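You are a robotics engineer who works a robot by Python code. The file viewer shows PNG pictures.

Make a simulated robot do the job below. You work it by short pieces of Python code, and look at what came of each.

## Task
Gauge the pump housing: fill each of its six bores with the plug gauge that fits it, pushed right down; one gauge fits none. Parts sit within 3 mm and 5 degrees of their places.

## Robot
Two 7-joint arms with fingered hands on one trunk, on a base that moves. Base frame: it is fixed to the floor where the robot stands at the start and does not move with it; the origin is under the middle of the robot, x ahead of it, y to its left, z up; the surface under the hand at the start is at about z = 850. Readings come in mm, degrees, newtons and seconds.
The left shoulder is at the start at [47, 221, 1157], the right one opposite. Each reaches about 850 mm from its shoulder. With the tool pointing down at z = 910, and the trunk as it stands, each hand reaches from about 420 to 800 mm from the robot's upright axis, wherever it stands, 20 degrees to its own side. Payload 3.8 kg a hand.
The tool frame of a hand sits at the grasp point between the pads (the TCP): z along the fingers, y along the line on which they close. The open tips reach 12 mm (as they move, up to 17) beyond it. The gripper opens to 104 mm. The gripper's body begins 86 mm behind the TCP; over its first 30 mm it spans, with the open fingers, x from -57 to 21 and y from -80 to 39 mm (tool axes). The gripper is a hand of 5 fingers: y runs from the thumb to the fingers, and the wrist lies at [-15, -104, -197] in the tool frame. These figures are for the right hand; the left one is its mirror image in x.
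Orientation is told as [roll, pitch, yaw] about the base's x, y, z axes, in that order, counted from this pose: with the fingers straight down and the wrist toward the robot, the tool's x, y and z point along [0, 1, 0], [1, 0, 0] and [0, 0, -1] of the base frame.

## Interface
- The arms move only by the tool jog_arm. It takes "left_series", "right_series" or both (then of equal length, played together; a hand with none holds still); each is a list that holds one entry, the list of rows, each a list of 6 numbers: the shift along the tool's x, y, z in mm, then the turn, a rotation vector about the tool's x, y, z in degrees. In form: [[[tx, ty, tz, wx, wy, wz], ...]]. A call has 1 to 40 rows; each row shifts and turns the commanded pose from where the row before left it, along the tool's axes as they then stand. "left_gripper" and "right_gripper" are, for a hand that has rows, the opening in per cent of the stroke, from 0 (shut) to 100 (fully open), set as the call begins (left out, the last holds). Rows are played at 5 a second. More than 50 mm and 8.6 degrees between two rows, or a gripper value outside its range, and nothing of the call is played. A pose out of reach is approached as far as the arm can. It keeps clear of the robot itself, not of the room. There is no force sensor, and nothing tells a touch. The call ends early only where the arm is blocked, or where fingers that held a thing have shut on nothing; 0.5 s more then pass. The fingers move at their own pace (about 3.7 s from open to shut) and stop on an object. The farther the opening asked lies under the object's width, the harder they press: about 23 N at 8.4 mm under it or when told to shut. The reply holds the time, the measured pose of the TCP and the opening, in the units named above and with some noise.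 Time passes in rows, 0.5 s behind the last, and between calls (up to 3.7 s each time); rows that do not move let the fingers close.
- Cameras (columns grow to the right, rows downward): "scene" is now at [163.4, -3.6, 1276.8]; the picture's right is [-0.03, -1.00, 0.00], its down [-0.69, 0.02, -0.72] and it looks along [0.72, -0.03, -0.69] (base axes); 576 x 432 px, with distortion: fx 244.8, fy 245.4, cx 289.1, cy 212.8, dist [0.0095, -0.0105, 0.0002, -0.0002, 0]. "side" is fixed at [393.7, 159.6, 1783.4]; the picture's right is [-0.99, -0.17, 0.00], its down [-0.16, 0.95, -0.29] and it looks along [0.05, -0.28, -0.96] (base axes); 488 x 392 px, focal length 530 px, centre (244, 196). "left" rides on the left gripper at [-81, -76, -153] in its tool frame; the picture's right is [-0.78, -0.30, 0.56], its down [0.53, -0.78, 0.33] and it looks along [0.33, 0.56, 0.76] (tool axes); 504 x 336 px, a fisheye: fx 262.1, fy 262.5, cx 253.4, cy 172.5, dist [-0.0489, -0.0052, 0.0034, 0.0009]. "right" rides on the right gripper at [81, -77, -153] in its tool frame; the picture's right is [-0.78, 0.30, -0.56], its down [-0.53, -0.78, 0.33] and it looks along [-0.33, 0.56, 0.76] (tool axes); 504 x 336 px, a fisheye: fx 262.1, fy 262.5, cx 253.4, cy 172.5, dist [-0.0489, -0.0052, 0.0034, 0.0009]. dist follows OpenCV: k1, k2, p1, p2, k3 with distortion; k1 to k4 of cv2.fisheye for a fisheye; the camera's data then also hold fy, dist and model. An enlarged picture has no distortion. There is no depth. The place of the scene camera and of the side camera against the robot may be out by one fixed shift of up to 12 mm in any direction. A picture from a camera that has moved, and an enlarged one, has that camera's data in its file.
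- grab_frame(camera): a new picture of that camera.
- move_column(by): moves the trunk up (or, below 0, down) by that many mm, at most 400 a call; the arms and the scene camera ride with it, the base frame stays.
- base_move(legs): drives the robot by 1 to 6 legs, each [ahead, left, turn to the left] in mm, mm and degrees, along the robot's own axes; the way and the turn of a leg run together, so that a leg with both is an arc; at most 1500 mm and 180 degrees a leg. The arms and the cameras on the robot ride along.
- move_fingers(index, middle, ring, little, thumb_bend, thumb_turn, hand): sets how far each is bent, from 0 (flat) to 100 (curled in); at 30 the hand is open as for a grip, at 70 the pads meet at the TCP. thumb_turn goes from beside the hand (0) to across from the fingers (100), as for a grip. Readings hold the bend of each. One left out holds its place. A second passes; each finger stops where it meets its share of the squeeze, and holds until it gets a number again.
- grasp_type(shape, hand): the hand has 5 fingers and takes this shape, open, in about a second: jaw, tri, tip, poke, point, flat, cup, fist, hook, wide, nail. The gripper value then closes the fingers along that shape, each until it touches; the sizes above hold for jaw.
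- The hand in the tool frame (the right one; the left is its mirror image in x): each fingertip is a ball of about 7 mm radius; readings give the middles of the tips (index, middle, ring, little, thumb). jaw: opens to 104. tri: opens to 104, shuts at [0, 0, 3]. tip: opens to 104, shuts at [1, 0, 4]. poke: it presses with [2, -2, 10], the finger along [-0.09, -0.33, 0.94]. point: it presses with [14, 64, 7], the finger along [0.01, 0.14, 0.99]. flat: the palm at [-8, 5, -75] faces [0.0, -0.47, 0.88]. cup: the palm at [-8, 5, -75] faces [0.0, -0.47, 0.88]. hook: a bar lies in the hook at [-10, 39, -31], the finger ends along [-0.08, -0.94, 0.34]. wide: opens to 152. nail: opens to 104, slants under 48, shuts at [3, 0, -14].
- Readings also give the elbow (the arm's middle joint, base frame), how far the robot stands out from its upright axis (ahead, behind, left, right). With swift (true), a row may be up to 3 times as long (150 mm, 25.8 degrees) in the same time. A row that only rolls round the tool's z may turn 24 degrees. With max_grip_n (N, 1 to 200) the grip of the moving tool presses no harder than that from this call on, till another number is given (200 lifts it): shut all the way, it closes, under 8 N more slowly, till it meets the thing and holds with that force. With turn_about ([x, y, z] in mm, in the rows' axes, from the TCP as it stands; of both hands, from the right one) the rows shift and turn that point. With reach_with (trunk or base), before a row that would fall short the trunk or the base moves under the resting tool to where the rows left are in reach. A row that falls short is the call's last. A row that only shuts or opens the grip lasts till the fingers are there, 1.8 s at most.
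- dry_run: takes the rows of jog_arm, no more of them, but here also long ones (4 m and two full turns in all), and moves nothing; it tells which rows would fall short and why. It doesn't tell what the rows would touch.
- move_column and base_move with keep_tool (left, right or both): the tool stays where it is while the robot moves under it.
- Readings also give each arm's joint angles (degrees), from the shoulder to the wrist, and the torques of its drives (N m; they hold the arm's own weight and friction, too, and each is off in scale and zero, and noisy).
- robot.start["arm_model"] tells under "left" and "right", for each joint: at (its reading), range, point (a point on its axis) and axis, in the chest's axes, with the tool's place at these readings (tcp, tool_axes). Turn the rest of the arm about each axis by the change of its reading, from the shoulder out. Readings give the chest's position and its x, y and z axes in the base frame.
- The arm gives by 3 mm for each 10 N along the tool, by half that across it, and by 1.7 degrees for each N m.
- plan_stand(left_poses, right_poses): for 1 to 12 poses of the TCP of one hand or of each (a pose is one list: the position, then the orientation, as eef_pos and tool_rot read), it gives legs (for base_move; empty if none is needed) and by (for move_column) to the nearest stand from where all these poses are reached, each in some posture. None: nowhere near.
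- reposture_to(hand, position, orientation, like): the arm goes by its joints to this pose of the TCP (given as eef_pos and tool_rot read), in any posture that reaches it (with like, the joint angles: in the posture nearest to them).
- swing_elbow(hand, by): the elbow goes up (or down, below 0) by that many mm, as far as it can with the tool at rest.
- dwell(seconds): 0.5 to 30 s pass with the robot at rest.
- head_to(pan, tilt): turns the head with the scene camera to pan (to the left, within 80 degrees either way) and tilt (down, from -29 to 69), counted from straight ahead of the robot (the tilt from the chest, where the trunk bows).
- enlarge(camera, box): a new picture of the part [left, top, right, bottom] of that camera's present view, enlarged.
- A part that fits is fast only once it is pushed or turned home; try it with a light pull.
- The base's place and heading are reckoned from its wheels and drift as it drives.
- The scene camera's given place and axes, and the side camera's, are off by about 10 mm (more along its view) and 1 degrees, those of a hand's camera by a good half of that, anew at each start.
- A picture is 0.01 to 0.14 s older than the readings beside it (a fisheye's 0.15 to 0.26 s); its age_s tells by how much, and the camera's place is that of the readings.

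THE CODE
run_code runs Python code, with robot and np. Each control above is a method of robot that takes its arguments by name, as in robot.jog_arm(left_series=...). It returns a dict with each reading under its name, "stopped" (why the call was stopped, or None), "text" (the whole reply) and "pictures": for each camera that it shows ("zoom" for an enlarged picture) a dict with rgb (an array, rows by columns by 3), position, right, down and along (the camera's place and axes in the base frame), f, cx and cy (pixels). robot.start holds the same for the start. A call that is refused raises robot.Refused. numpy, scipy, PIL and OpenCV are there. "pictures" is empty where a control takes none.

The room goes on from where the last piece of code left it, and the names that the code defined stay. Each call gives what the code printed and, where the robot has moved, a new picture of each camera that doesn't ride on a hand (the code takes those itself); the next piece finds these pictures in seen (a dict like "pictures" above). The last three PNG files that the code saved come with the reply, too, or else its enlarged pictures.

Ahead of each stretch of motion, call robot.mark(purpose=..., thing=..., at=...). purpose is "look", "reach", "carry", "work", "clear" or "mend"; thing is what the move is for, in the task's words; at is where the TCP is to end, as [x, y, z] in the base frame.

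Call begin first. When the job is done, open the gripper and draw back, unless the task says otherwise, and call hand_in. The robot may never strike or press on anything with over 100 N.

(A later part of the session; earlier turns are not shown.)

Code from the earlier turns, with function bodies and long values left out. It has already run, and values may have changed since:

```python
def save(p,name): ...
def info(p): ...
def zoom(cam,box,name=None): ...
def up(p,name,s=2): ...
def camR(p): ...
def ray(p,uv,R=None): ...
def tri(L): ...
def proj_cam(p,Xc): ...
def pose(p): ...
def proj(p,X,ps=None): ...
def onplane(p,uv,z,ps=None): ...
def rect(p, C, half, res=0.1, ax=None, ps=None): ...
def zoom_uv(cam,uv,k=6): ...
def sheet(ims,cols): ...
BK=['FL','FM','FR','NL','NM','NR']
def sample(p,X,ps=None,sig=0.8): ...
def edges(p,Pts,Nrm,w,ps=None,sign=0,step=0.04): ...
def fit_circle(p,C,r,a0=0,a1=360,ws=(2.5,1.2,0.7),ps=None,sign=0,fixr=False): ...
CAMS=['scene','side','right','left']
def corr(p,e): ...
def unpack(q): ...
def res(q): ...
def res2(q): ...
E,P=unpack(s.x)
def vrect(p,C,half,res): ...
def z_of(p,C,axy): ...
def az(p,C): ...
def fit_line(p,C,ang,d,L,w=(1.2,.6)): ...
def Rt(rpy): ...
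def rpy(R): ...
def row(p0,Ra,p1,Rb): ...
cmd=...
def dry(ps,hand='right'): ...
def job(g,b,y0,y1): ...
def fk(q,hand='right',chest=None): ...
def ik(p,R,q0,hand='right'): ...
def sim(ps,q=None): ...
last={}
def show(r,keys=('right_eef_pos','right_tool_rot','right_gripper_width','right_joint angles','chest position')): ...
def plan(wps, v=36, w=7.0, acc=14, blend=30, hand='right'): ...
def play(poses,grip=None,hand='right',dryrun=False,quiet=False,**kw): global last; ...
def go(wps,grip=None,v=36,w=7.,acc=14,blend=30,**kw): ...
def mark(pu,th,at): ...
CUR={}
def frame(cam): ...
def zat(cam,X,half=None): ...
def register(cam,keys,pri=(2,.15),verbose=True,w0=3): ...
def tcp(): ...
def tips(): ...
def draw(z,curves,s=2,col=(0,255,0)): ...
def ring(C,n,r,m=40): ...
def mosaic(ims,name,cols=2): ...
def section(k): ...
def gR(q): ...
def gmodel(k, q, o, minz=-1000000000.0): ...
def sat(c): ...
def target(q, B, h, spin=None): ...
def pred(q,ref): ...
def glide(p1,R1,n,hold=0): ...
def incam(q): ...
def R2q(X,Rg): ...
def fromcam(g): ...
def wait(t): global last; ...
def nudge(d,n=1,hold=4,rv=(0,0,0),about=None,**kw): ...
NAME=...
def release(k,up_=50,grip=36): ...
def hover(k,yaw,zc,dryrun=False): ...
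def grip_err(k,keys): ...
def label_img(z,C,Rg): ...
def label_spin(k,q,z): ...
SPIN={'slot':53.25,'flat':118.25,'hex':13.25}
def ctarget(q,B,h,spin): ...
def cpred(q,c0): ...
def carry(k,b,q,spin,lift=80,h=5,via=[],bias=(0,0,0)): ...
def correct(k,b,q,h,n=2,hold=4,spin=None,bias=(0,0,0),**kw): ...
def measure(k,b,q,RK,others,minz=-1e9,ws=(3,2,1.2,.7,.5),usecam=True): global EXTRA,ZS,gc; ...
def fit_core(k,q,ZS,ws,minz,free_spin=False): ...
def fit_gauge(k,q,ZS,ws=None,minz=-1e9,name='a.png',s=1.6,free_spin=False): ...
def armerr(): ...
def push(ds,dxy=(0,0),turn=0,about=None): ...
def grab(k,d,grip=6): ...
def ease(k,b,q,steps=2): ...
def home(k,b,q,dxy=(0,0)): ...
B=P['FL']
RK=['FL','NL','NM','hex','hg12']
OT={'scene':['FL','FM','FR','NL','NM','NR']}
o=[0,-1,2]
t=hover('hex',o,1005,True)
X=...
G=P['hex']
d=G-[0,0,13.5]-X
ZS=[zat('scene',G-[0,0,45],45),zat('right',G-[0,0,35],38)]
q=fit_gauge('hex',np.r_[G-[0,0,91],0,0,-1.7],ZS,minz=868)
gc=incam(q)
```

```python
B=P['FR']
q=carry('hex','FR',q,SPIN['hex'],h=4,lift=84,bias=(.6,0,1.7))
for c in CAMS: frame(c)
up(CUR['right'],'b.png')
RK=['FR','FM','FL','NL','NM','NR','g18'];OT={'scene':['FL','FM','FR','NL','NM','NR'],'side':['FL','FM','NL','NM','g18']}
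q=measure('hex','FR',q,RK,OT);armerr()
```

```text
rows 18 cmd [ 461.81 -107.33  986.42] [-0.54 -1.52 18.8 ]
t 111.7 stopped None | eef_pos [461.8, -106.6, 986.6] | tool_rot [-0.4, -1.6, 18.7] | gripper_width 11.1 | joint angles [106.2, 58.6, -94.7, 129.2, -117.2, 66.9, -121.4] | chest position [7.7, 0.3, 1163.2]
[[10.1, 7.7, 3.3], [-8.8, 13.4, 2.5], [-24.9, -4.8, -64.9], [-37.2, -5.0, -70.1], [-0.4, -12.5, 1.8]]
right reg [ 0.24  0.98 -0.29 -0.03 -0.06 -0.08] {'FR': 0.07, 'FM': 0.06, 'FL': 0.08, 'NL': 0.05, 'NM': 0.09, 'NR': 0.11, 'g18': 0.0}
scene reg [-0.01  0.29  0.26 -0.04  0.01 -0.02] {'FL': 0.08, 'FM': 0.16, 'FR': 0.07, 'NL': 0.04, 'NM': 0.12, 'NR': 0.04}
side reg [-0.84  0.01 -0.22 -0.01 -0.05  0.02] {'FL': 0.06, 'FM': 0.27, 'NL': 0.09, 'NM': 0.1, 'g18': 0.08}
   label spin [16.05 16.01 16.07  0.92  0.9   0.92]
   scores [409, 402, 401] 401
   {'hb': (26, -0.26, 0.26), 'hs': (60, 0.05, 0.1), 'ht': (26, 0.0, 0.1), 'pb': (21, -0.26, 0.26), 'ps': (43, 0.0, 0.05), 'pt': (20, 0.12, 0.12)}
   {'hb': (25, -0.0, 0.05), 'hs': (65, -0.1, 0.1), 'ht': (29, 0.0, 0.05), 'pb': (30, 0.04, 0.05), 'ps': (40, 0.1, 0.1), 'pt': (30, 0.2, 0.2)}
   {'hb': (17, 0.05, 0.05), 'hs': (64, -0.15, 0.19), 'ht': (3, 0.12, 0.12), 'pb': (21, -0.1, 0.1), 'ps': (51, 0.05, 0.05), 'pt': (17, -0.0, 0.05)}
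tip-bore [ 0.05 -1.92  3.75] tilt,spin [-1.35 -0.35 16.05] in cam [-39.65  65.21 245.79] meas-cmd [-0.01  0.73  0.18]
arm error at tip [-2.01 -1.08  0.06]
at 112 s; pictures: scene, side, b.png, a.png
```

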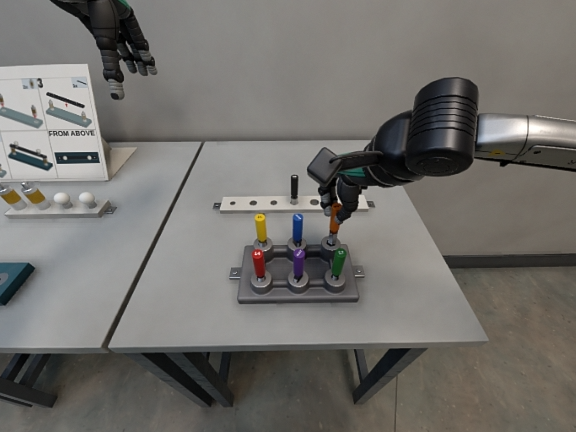

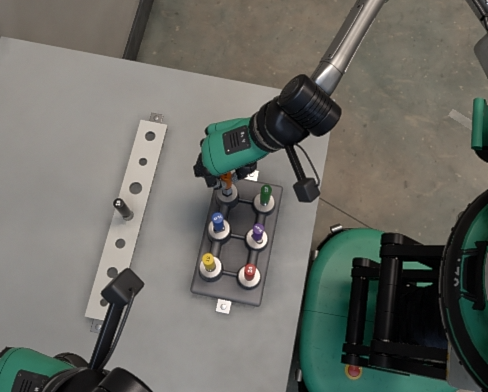

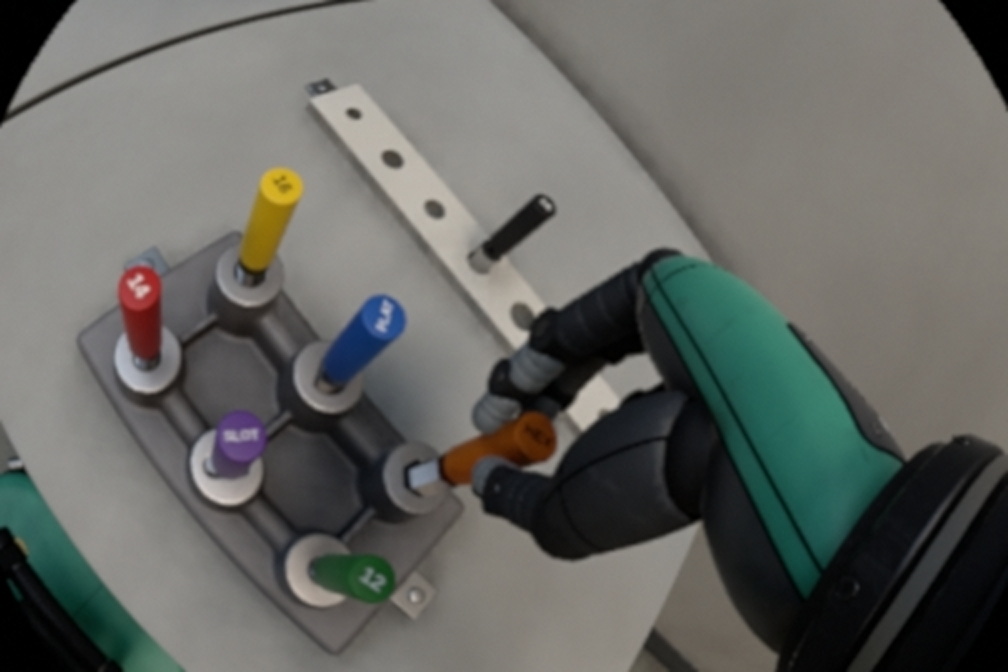

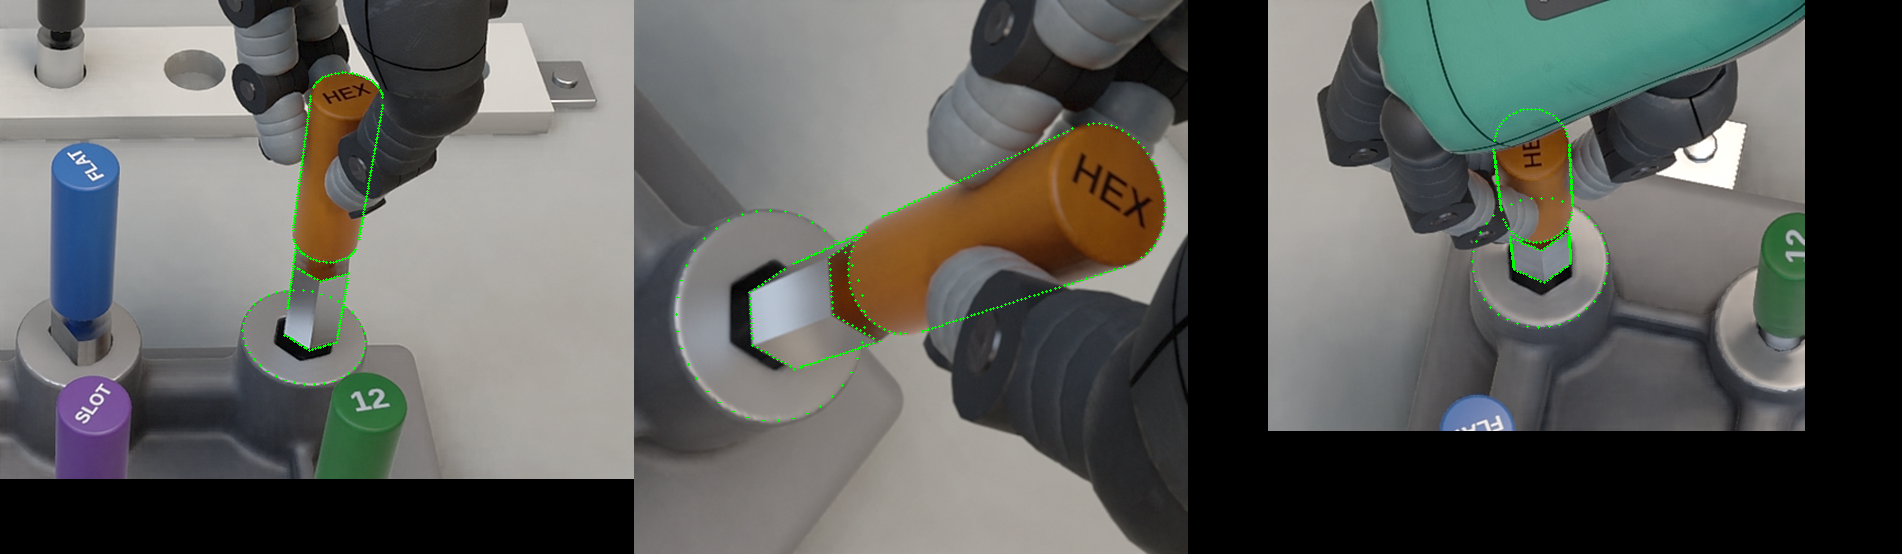

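```python
OT={'scene':['FL','FM','FR','NL','NM','NR'],'side':['FL','NL','NM','NR','g18']}
mark('work',NAME['hex'],cmd['right'][0]-[0,0,24])
nudge([0,1.6,-2.5],n=2,hold=4,rv=(1,.2,-2.8),about=q[:3])
q=measure('hex','FR',q,RK,OT);armerr()
if np.hypot(*(q[:2]-B[:2]))<1.3 and q[2]-B[2]<1.5: q=ease('hex','FR',q,1)
```

```text
rows 6 cmd [ 462.26 -107.08  983.99] [ 0.47 -1.63 15.97]
t 113.0 stopped None | eef_pos [462.7, -108.1, 984.0] | tool_rot [0.3, -1.8, 16.0] | gripper_width 11.1 | joint angles [105.7, 58.3, -94.8, 129.3, -118.6, 67.7, -118.0] | chest position [7.6, 0.3, 1163.2]
right reg [ 1.12  0.14 -0.8  -0.01  0.04 -0.11] {'FR': 0.06, 'FM': 0.04, 'FL': 0.14, 'NL': 0.07, 'NM': 0.12, 'NR': 0.08, 'g18': 0.03}
scene reg [-0.03  0.32  0.22 -0.04  0.01 -0.02] {'FL': 0.07, 'FM': 0.14, 'FR': 0.08, 'NL': 0.04, 'NM': 0.13, 'NR': 0.05}
side reg [-0.24  0.17 -0.01 -0.01 -0.01  0.01] {'FL': 0.09, 'NL': 0.05, 'NM': 0.1, 'NR': 0.08, 'g18': 0.02}
   label spin [13.22 13.17 13.23  0.91  0.89  0.91]
   scores [387, 387, 387] 384
   {'hb': (27, -0.25, 0.25), 'hs': (61, -0.05, 0.06), 'ht': (23, 0.0, 0.05), 'pb': (21, -0.25, 0.25), 'ps': (42, 0.1, 0.14), 'pt': (21, 0.15, 0.15)}
   {'hb': (25, 0.05, 0.05), 'hs': (68, -0.06, 0.06), 'ht': (29, -0.05, 0.05), 'pb': (30, -0.0, 0.05), 'ps': (41, 0.05, 0.05), 'pt': (30, 0.15, 0.15)}
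   {'hb': (18, -0.03, 0.05), 'hs': (65, -0.15, 0.15), 'ht': (4, 0.09, 0.09), 'pb': (21, -0.16, 0.16), 'ps': (26, -0.1, 0.1), 'pt': (19, -0.1, 0.1)}
tip-bore [ 0.9  -0.64  1.16] tilt,spin [-0.54 -0.2  13.22] in cam [-39.64  65.3  245.84] meas-cmd [ 0.44 -1.02  0.01]
arm error at tip [-1.23 -1.21 -0.01]
rows 5 cmd [ 461.5  -106.53  981.73] [ 0.47 -1.63 16.01]
t 114.1 stopped None | eef_pos [462.4, -108.1, 981.9] | tool_rot [0.3, -1.8, 16.0] | gripper_width 11.1 | joint angles [105.6, 58.3, -94.8, 129.4, -118.8, 67.7, -117.9] | chest position [7.7, 0.3, 1163.2]
right reg [ 0.24  0.99 -0.44 -0.07 -0.02 -0.01] {'FR': 0.08, 'FM': 0.06, 'FL': 0.12, 'NL': 0.09, 'NM': 0.06, 'NR': 0.08, 'g18': 0.03}
scene reg [-0.02  0.34  0.24 -0.04  0.01 -0.02] {'FL': 0.07, 'FM': 0.16, 'FR': 0.08, 'NL': 0.04, 'NM': 0.12, 'NR': 0.04}
side reg [-0.01  0.33  0.06 -0.02  0.   -0.  ] {'FL': 0.07, 'NL': 0.06, 'NM': 0.08, 'NR': 0.09, 'g18': 0.03}
   label spin [13.25 13.17 13.27  0.91  0.9   0.91]
   scores [333, 332, 331] 332
   {'hb': (27, -0.25, 0.25), 'hs': (61, 0.05, 0.1), 'ht': (23, 0.0, 0.1), 'ps': (44, 0.15, 0.15), 'pt': (21, 0.05, 0.1)}
   {'hb': (25, -0.1, 0.1), 'hs': (65, -0.1, 0.15), 'ht': (29, -0.05, 0.05), 'ps': (41, 0.05, 0.05), 'pt': (29, 0.05, 0.05)}
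   {'hb': (18, -0.03, 0.1), 'hs': (56, -0.14, 0.14), 'ht': (4, 0.06, 0.06), 'ps': (26, -0.0, 0.05), 'pt': (19, -0.1, 0.1)}
tip-bore [ 0.42 -0.62 -0.14] tilt,spin [-0.37 -0.04 13.25] in cam [-39.87  65.3  245.68] meas-cmd [ 0.9  -1.57  0.17]
arm error at tip [-0.73 -1.93  0.96]
[13.56, -1.96, 7.99, -0.5, -0.57, -0.4, 0.18]
at 114 s; pictures: scene, side, a.png
```

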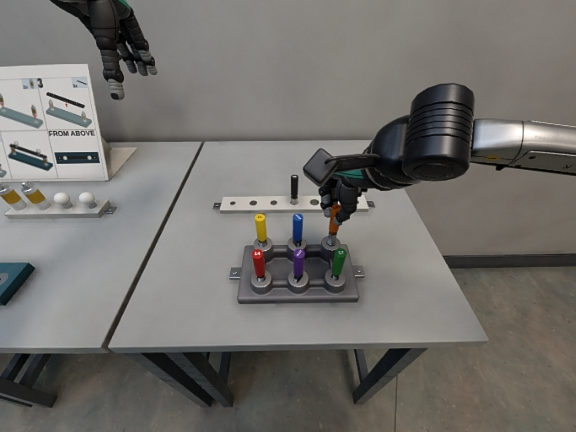

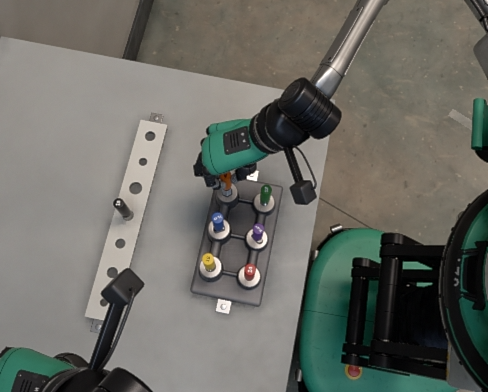

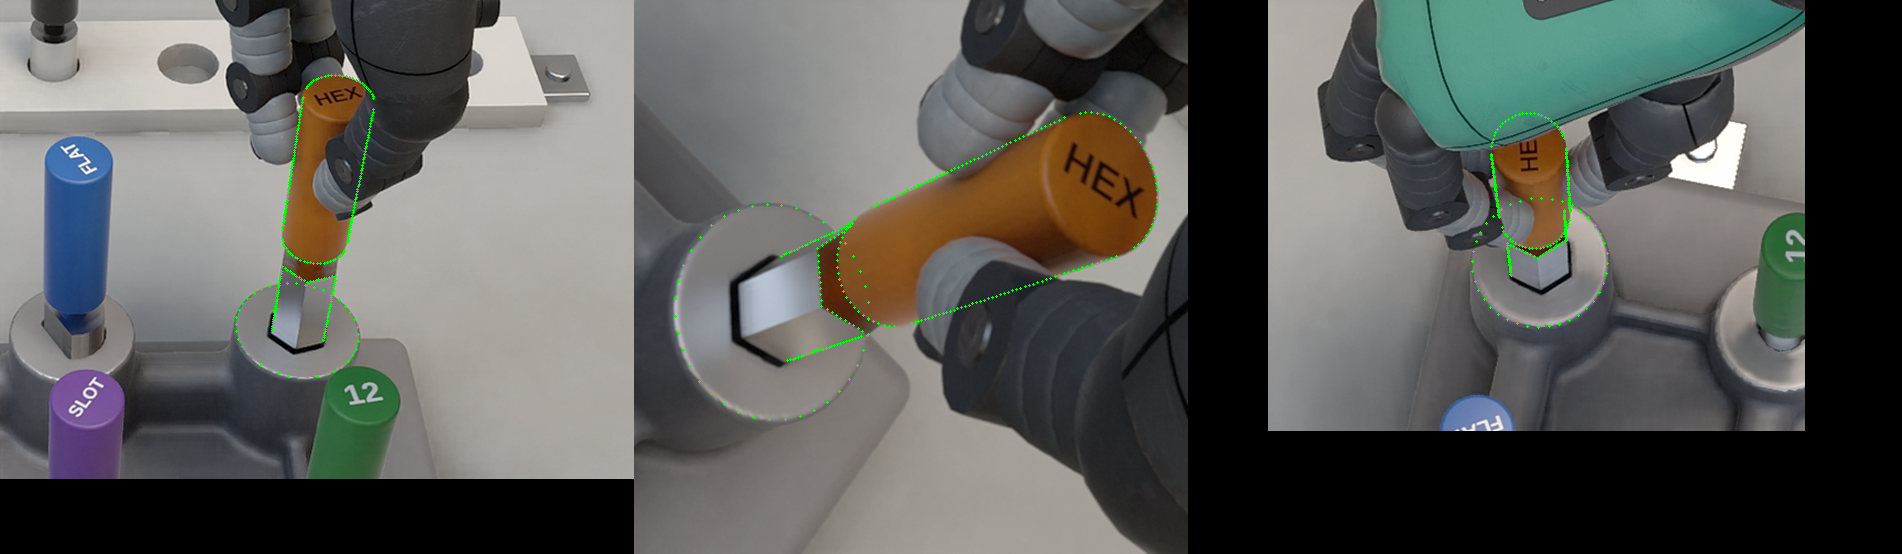

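```python
nudge([-.45,.7,-.7],n=3,hold=2);print(last['right_joint torques'])
q=measure('hex','FR',q,RK,OT,minz=B[2]+1.5);armerr()
if q[2]-B[2]<-1.0:
    push([1.2,3.5,7.5,12,16,18.7,20.4,20.4])
    q=measure('hex','FR',q,RK,OT,minz=B[2]+1.5);armerr()
```

```text
rows 5 cmd [ 461.05 -105.83  981.03] [ 0.47 -1.63 16.01]
t 115.2 stopped None | eef_pos [460.8, -105.3, 982.1] | tool_rot [0.3, -1.8, 16.0] | gripper_width 11.1 | joint angles [105.5, 58.1, -94.9, 129.5, -119.0, 67.7, -117.6] | chest position [7.6, 0.3, 1163.2]
[13.6, -1.37, 7.97, -0.62, -0.59, -0.38, 0.18]
right reg [ 0.03  0.04 -0.2  -0.02 -0.04 -0.08] {'FR': 0.05, 'FM': 0.08, 'FL': 0.11, 'NL': 0.07, 'NM': 0.15, 'NR': 0.12, 'g18': 0.02}
scene reg [-0.16  0.32  0.21 -0.04 -0.   -0.02] {'FL': 0.07, 'FM': 0.12, 'FR': 0.06, 'NL': 0.04, 'NM': 0.11, 'NR': 0.05}
side reg [-0.14  0.22 -0.01 -0.02 -0.    0.  ] {'FL': 0.1, 'NL': 0.08, 'NM': 0.1, 'NR': 0.11, 'g18': 0.03}
   label spin [13.35 13.29 13.38  0.91  0.89  0.92]
   scores [349, 348, 349] 348
   {'hb': (27, -0.25, 0.25), 'hs': (61, 0.04, 0.09), 'ht': (23, 0.04, 0.09), 'ps': (41, 0.05, 0.1), 'pt': (21, 0.05, 0.1)}
   {'hb': (25, -0.05, 0.05), 'hs': (68, -0.1, 0.1), 'ht': (29, -0.0, 0.04), 'ps': (41, 0.1, 0.1), 'pt': (30, 0.12, 0.12)}
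   {'hb': (18, -0.05, 0.06), 'hs': (61, -0.1, 0.2), 'ht': (4, 0.13, 0.13), 'ps': (26, 0.06, 0.06), 'pt': (19, -0.06, 0.06)}
tip-bore [-0.23  0.42 -0.77] tilt,spin [-0.42 -0.09 13.35] in cam [-39.79  65.32 245.78] meas-cmd [-0.25  0.53  1.07]
arm error at tip [-1.02 -1.49  1.06]
at 115 s; pictures: scene, side, a.png
```

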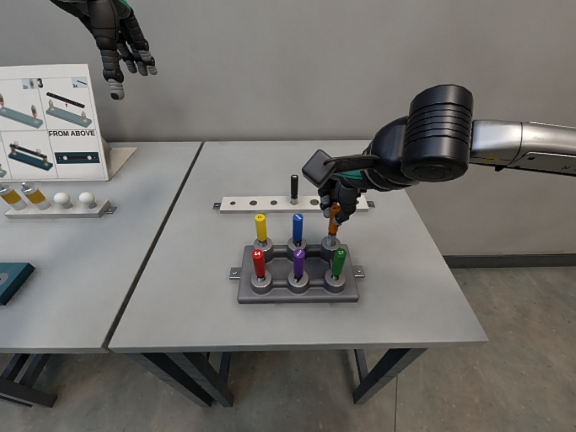

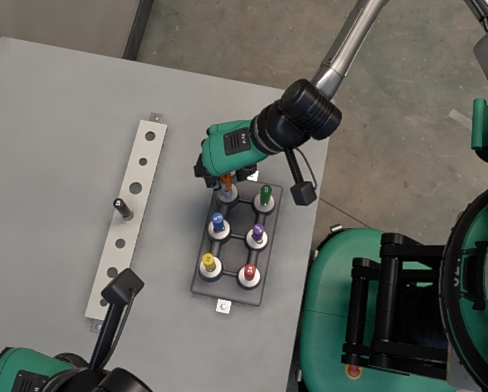

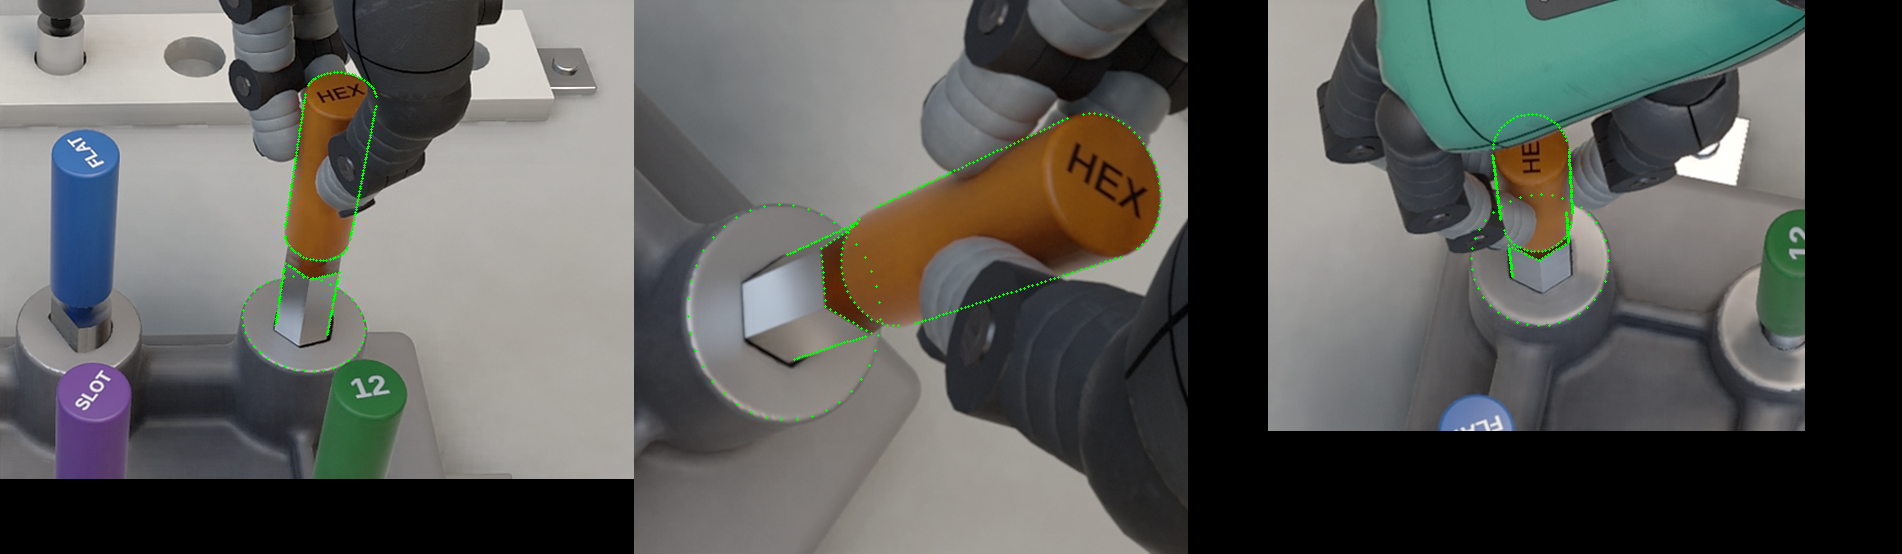

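```python
push([.7,1.7,3,3],dxy=(.15,-.25))
q=measure('hex','FR',q,RK,OT,minz=B[2]+1.5);armerr()
if q[2]-B[2]<-2.5: q=home('hex','FR',q)
```

```text
rows 4 cmd [ 461.2  -106.08  978.03] [ 0.47 -1.63 16.01]
t 116.3 stopped None | eef_pos [460.8, -106.0, 978.6] | tool_rot [0.3, -1.8, 16.0] | gripper_width 10.7 | joint angles [105.1, 58.2, -95.1, 129.6, -119.6, 67.5, -117.4] | chest position [7.6, 0.3, 1163.2]
[[9.1, 9.4, 3.6], [-8.8, 13.4, 2.5], [-24.9, -4.8, -64.9], [-37.2, -5.0, -70.1], [0.5, -13.0, 3.8]] [13.43, -1.06, 7.83, -0.58, -0.59, -0.42, 0.17]
right reg [ 1.24  0.8  -0.85 -0.01 -0.02 -0.05] {'FR': 0.02, 'FM': 0.07, 'FL': 0.1, 'NL': 0.05, 'NM': 0.13, 'NR': 0.1, 'g18': 0.02}
scene reg [ 0.02  0.4   0.35 -0.04  0.03 -0.03] {'FL': 0.06, 'FM': 0.14, 'FR': 0.07, 'NL': 0.02, 'NM': 0.12, 'NR': 0.03}
side reg [ 0.03  0.14  0.08 -0.01  0.01 -0.  ] {'FL': 0.05, 'NL': 0.06, 'NM': 0.09, 'NR': 0.1, 'g18': 0.03}
   label spin [8.53 8.5  8.55 0.93 0.9  0.93]
   scores [325, 327, 327] 328
   {'hb': (27, -0.25, 0.25), 'hs': (61, 0.0, 0.05), 'ht': (22, -0.05, 0.05), 'ps': (40, 0.05, 0.1), 'pt': (20, 0.1, 0.1)}
   {'hb': (26, -0.05, 0.07), 'hs': (63, -0.05, 0.05), 'ht': (29, 0.0, 0.0), 'ps': (28, 0.1, 0.12), 'pt': (21, 0.1, 0.1)}
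   {'hb': (18, 0.0, 0.05), 'hs': (63, -0.1, 0.15), 'ht': (6, 0.07, 0.07), 'ps': (18, 0.05, 0.05), 'pt': (17, -0.05, 0.05)}
tip-bore [ 0.04 -0.21 -4.18] tilt,spin [-1.13 -0.73  8.53] in cam [-39.15  65.5  246.16] meas-cmd [-0.4   0.08  0.57]
arm error at tip [-1.35 -1.26  0.64]
rows 6 cmd [ 461.2  -106.08  960.51] [ 0.47 -1.63 16.01]
t 118.0 stopped None | eef_pos [461.4, -106.3, 961.7] | tool_rot [0.3, -1.9, 16.0] | gripper_width 11.0 | joint angles [103.2, 58.2, -96.3, 129.7, -122.6, 66.3, -116.3] | chest position [7.4, 0.3, 1163.2]
[[8.4, 8.1, 3.7], [-8.8, 13.4, 2.5], [-24.8, -4.0, -65.5], [-37.2, -5.0, -70.1], [0.2, -13.1, 2.3]] [12.0, -1.46, 6.49, -0.09, -0.35, -0.21, 0.18]
right reg [ 1.04  0.01  0.6  -0.06 -0.04 -0.05] {'FR': 0.07, 'FM': 0.02, 'FL': 0.06, 'NL': 0.03, 'NM': 0.1, 'NR': 0.14, 'g18': 0.01}
scene reg [ 0.04  0.45  0.41 -0.05  0.02 -0.03] {'FL': 0.08, 'FM': 0.18, 'FR': 0.09, 'NL': 0.03, 'NM': 0.1, 'NR': 0.03}
side reg [ 0.02  0.39  0.03 -0.03  0.   -0.  ] {'FL': 0.07, 'NL': 0.06, 'NM': 0.09, 'NR': 0.1, 'g18': 0.02}
   label spin [9.61 9.55 9.61 0.9  0.89 0.91]
   scores [258, 257, 257] 258
   {'hb': (26, -0.27, 0.27), 'hs': (58, 0.0, 0.05), 'ht': (17, 0.09, 0.09), 'ps': (10, 0.08, 0.15), 'pt': (21, 0.05, 0.1)}
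   {'hb': (26, 0.0, 0.05), 'hs': (66, -0.05, 0.05), 'ht': (28, -0.06, 0.06), 'ps': (7, -0.0, 0.0), 'pt': (21, 0.15, 0.15)}
   {'hb': (17, -0.1, 0.1), 'hs': (67, -0.15, 0.2), 'ht': (4, 0.17, 0.17), 'ps': (3, -0.04, 0.04), 'pt': (19, -0.15, 0.15)}
tip-bore [  0.35  -0.42 -20.05] tilt,spin [-0.85 -0.78  9.61] in cam [-38.85  65.45 246.06] meas-cmd [ 0.2  -0.22  1.19]
arm error at tip [-1.15 -1.32  2.03]
at 118 s; pictures: scene, side, a.png
```

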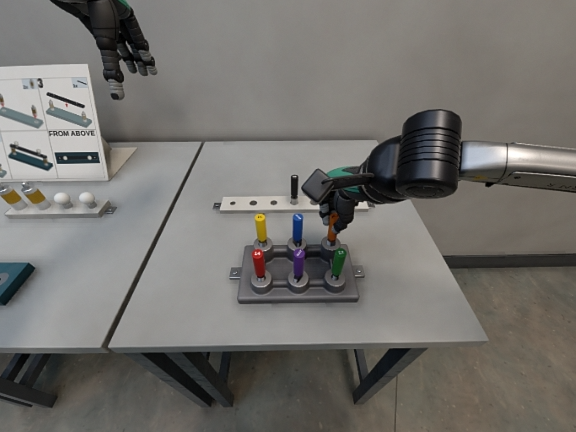

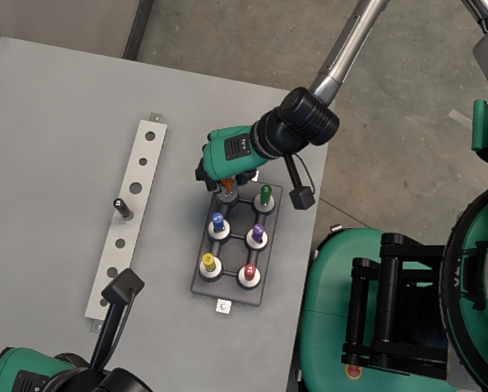

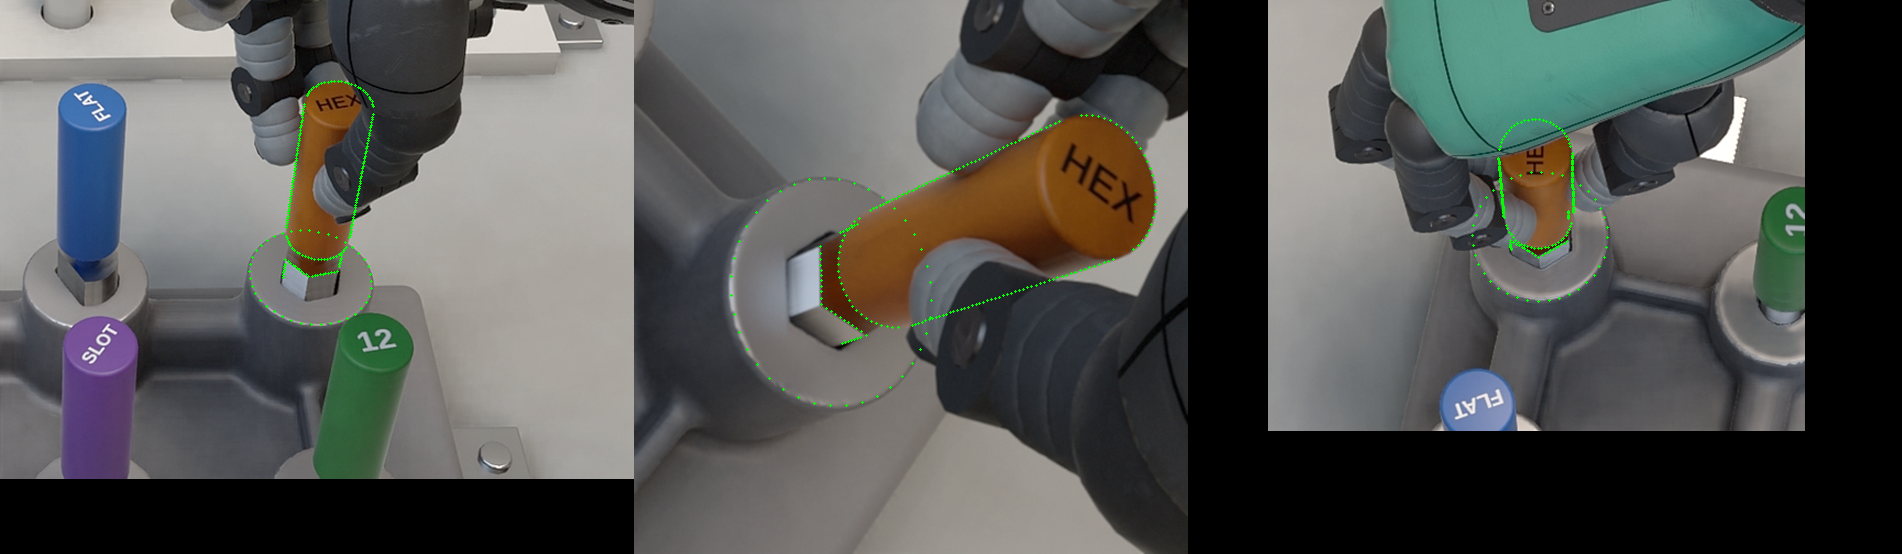

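```python
release('hex',up_=50)
Hh=np.array([459.6,-188.7,1135.4]);mark('clear',NAME['hex'],Hh)
ps=plan([(Hh,0)],v=30,acc=10);ps+=[ps[-1]]*5
play(ps,grip=100)
for c in ['scene','side','right']: register(c,BK+['g18'])
EXTRA=[]
for k,b in [('g14','NL'),('slot','NM'),('g12','NR'),('g16','FL'),('flat','FM'),('hex','FR')]:
    Zs=[zat(c,P[b]+[0,0,36],42) for c in ['scene','right','side']]
    a,sc,_,_=fit_core(k,np.r_[P[b]-[0,0,19.7],0,0,SPIN.get(k,0)],Zs,(2.5,2,1.4,1,.7,.5),P[b][2]+1.5)
    print(k,b,'tip-bore',a[:3]-P[b],'tilt',a[3:5],round(sc))
up(zoom('scene',[215,165,385,312]),'a.png');up(zoom('side',[80,105,300,335]),'b.png')
```

```text
rows 5 cmd [ 461.2  -106.08 1010.51] [ 0.47 -1.63 16.01]
t 120.5 stopped None | eef_pos [460.3, -107.0, 1010.7] | tool_rot [0.3, -1.8, 16.0] | gripper_width 39.3 | joint angles [107.6, 58.1, -91.6, 128.9, -114.2, 70.4, -119.7] | chest position [7.5, 0.3, 1163.2]
rows 13 cmd [ 459.6 -188.7 1135.4] [0. 0. 0.]
t 123.2 stopped None | eef_pos [458.9, -188.3, 1135.9] | tool_rot [0.3, -0.2, 0.1] | gripper_width 98.9 | joint angles [120.8, 63.3, -82.8, 122.2, -97.8, 88.7, -121.5] | chest position [7.5, -0.1, 1162.3]
scene reg [ 0.31  0.25  0.43 -0.03  0.05 -0.02] {'FL': 0.07, 'FM': 0.15, 'FR': 0.08, 'NL': 0.03, 'NM': 0.1, 'NR': 0.01, 'g18': 0.0}
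side reg [-0.04 -0.14 -0.17  0.01 -0.   -0.01] {'FL': 0.09, 'FM': 0.06, 'FR': 0.18, 'NL': 0.1, 'NM': 0.09, 'NR': 0.05, 'g18': 0.09}
right reg [-0.73  0.58 -0.45  0.03  0.04  0.01] {'FL': 0.04, 'FM': 0.09, 'FR': 0.01, 'NL': 0.05, 'NM': 0.1, 'NR': 0.09, 'g18': 0.01}
g14 NL tip-bore [  0.22   0.25 -19.62] tilt [ 0.05 -0.39] 335
slot NM tip-bore [  0.21  -0.1  -19.61] tilt [-0.23 -0.56] 278
g12 NR tip-bore [ -0.23   0.11 -19.2 ] tilt [-0.02 -0.23] 318
g16 FL tip-bore [  0.24  -0.06 -19.45] tilt [ 0.02 -0.47] 411
flat FM tip-bore [  0.1   -0.24 -19.54] tilt [-0.07 -0.47] 401
hex FR tip-bore [  0.19  -0.01 -19.72] tilt [-0.01 -0.42] 387
at 123 s; pictures: scene, side, a.png, b.png
```

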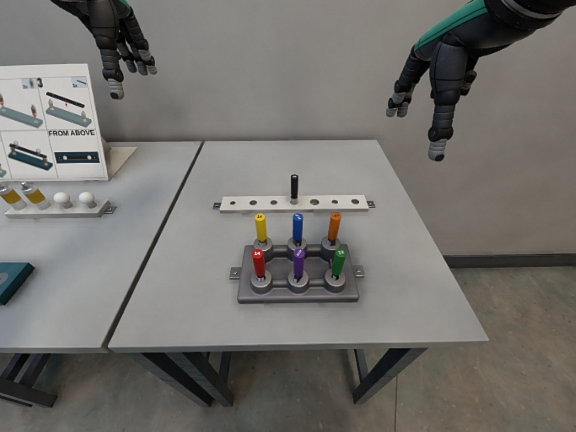

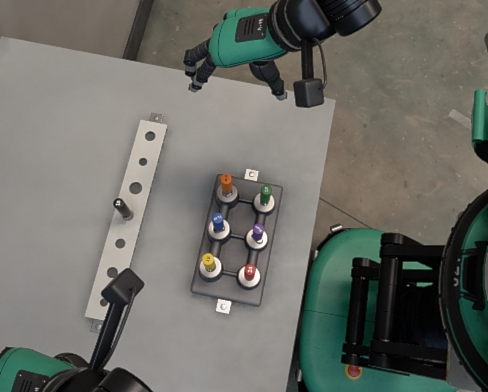

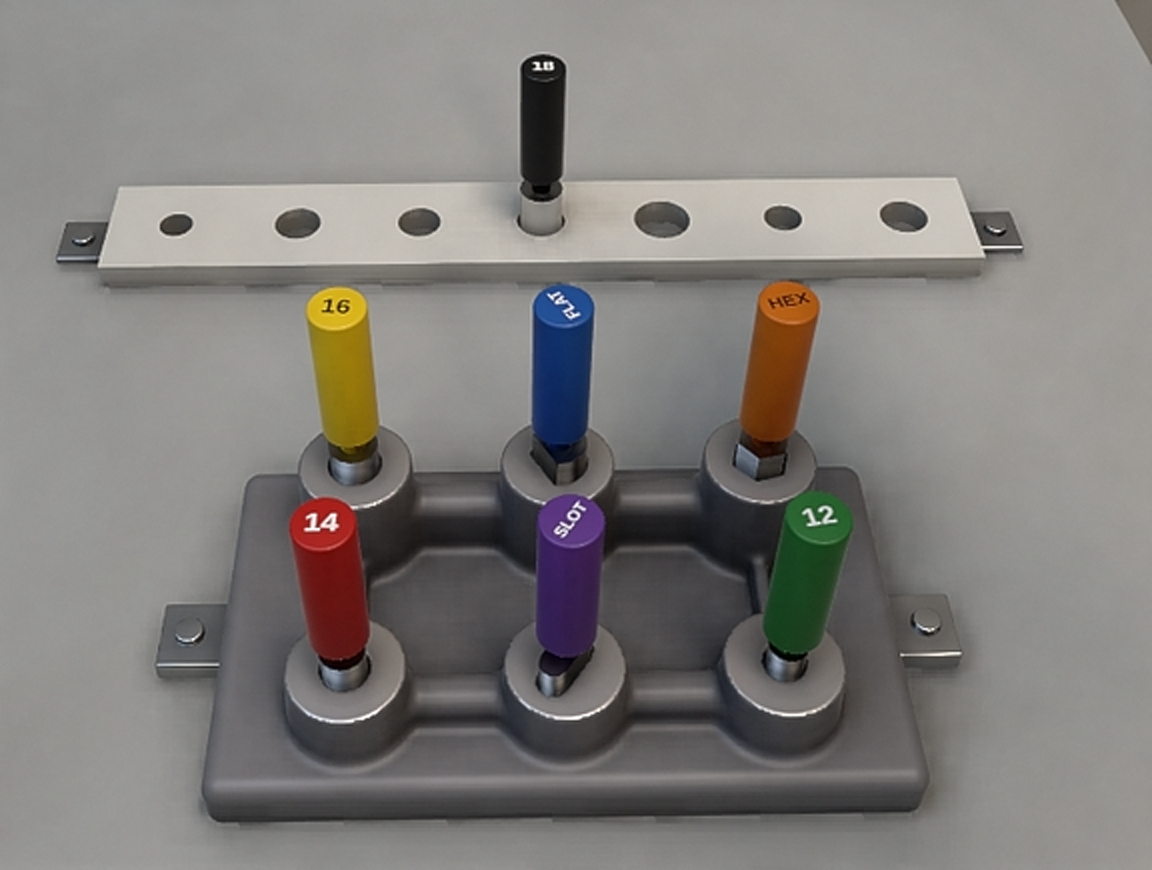

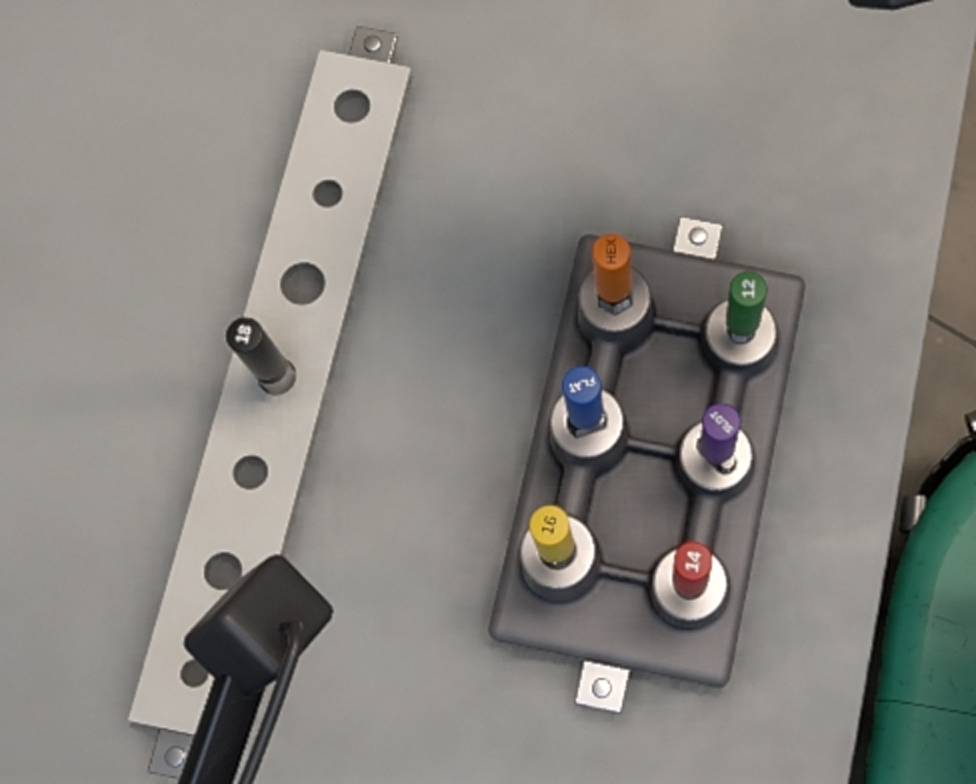

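Request:
hand_in()

```text
Handed in.
```

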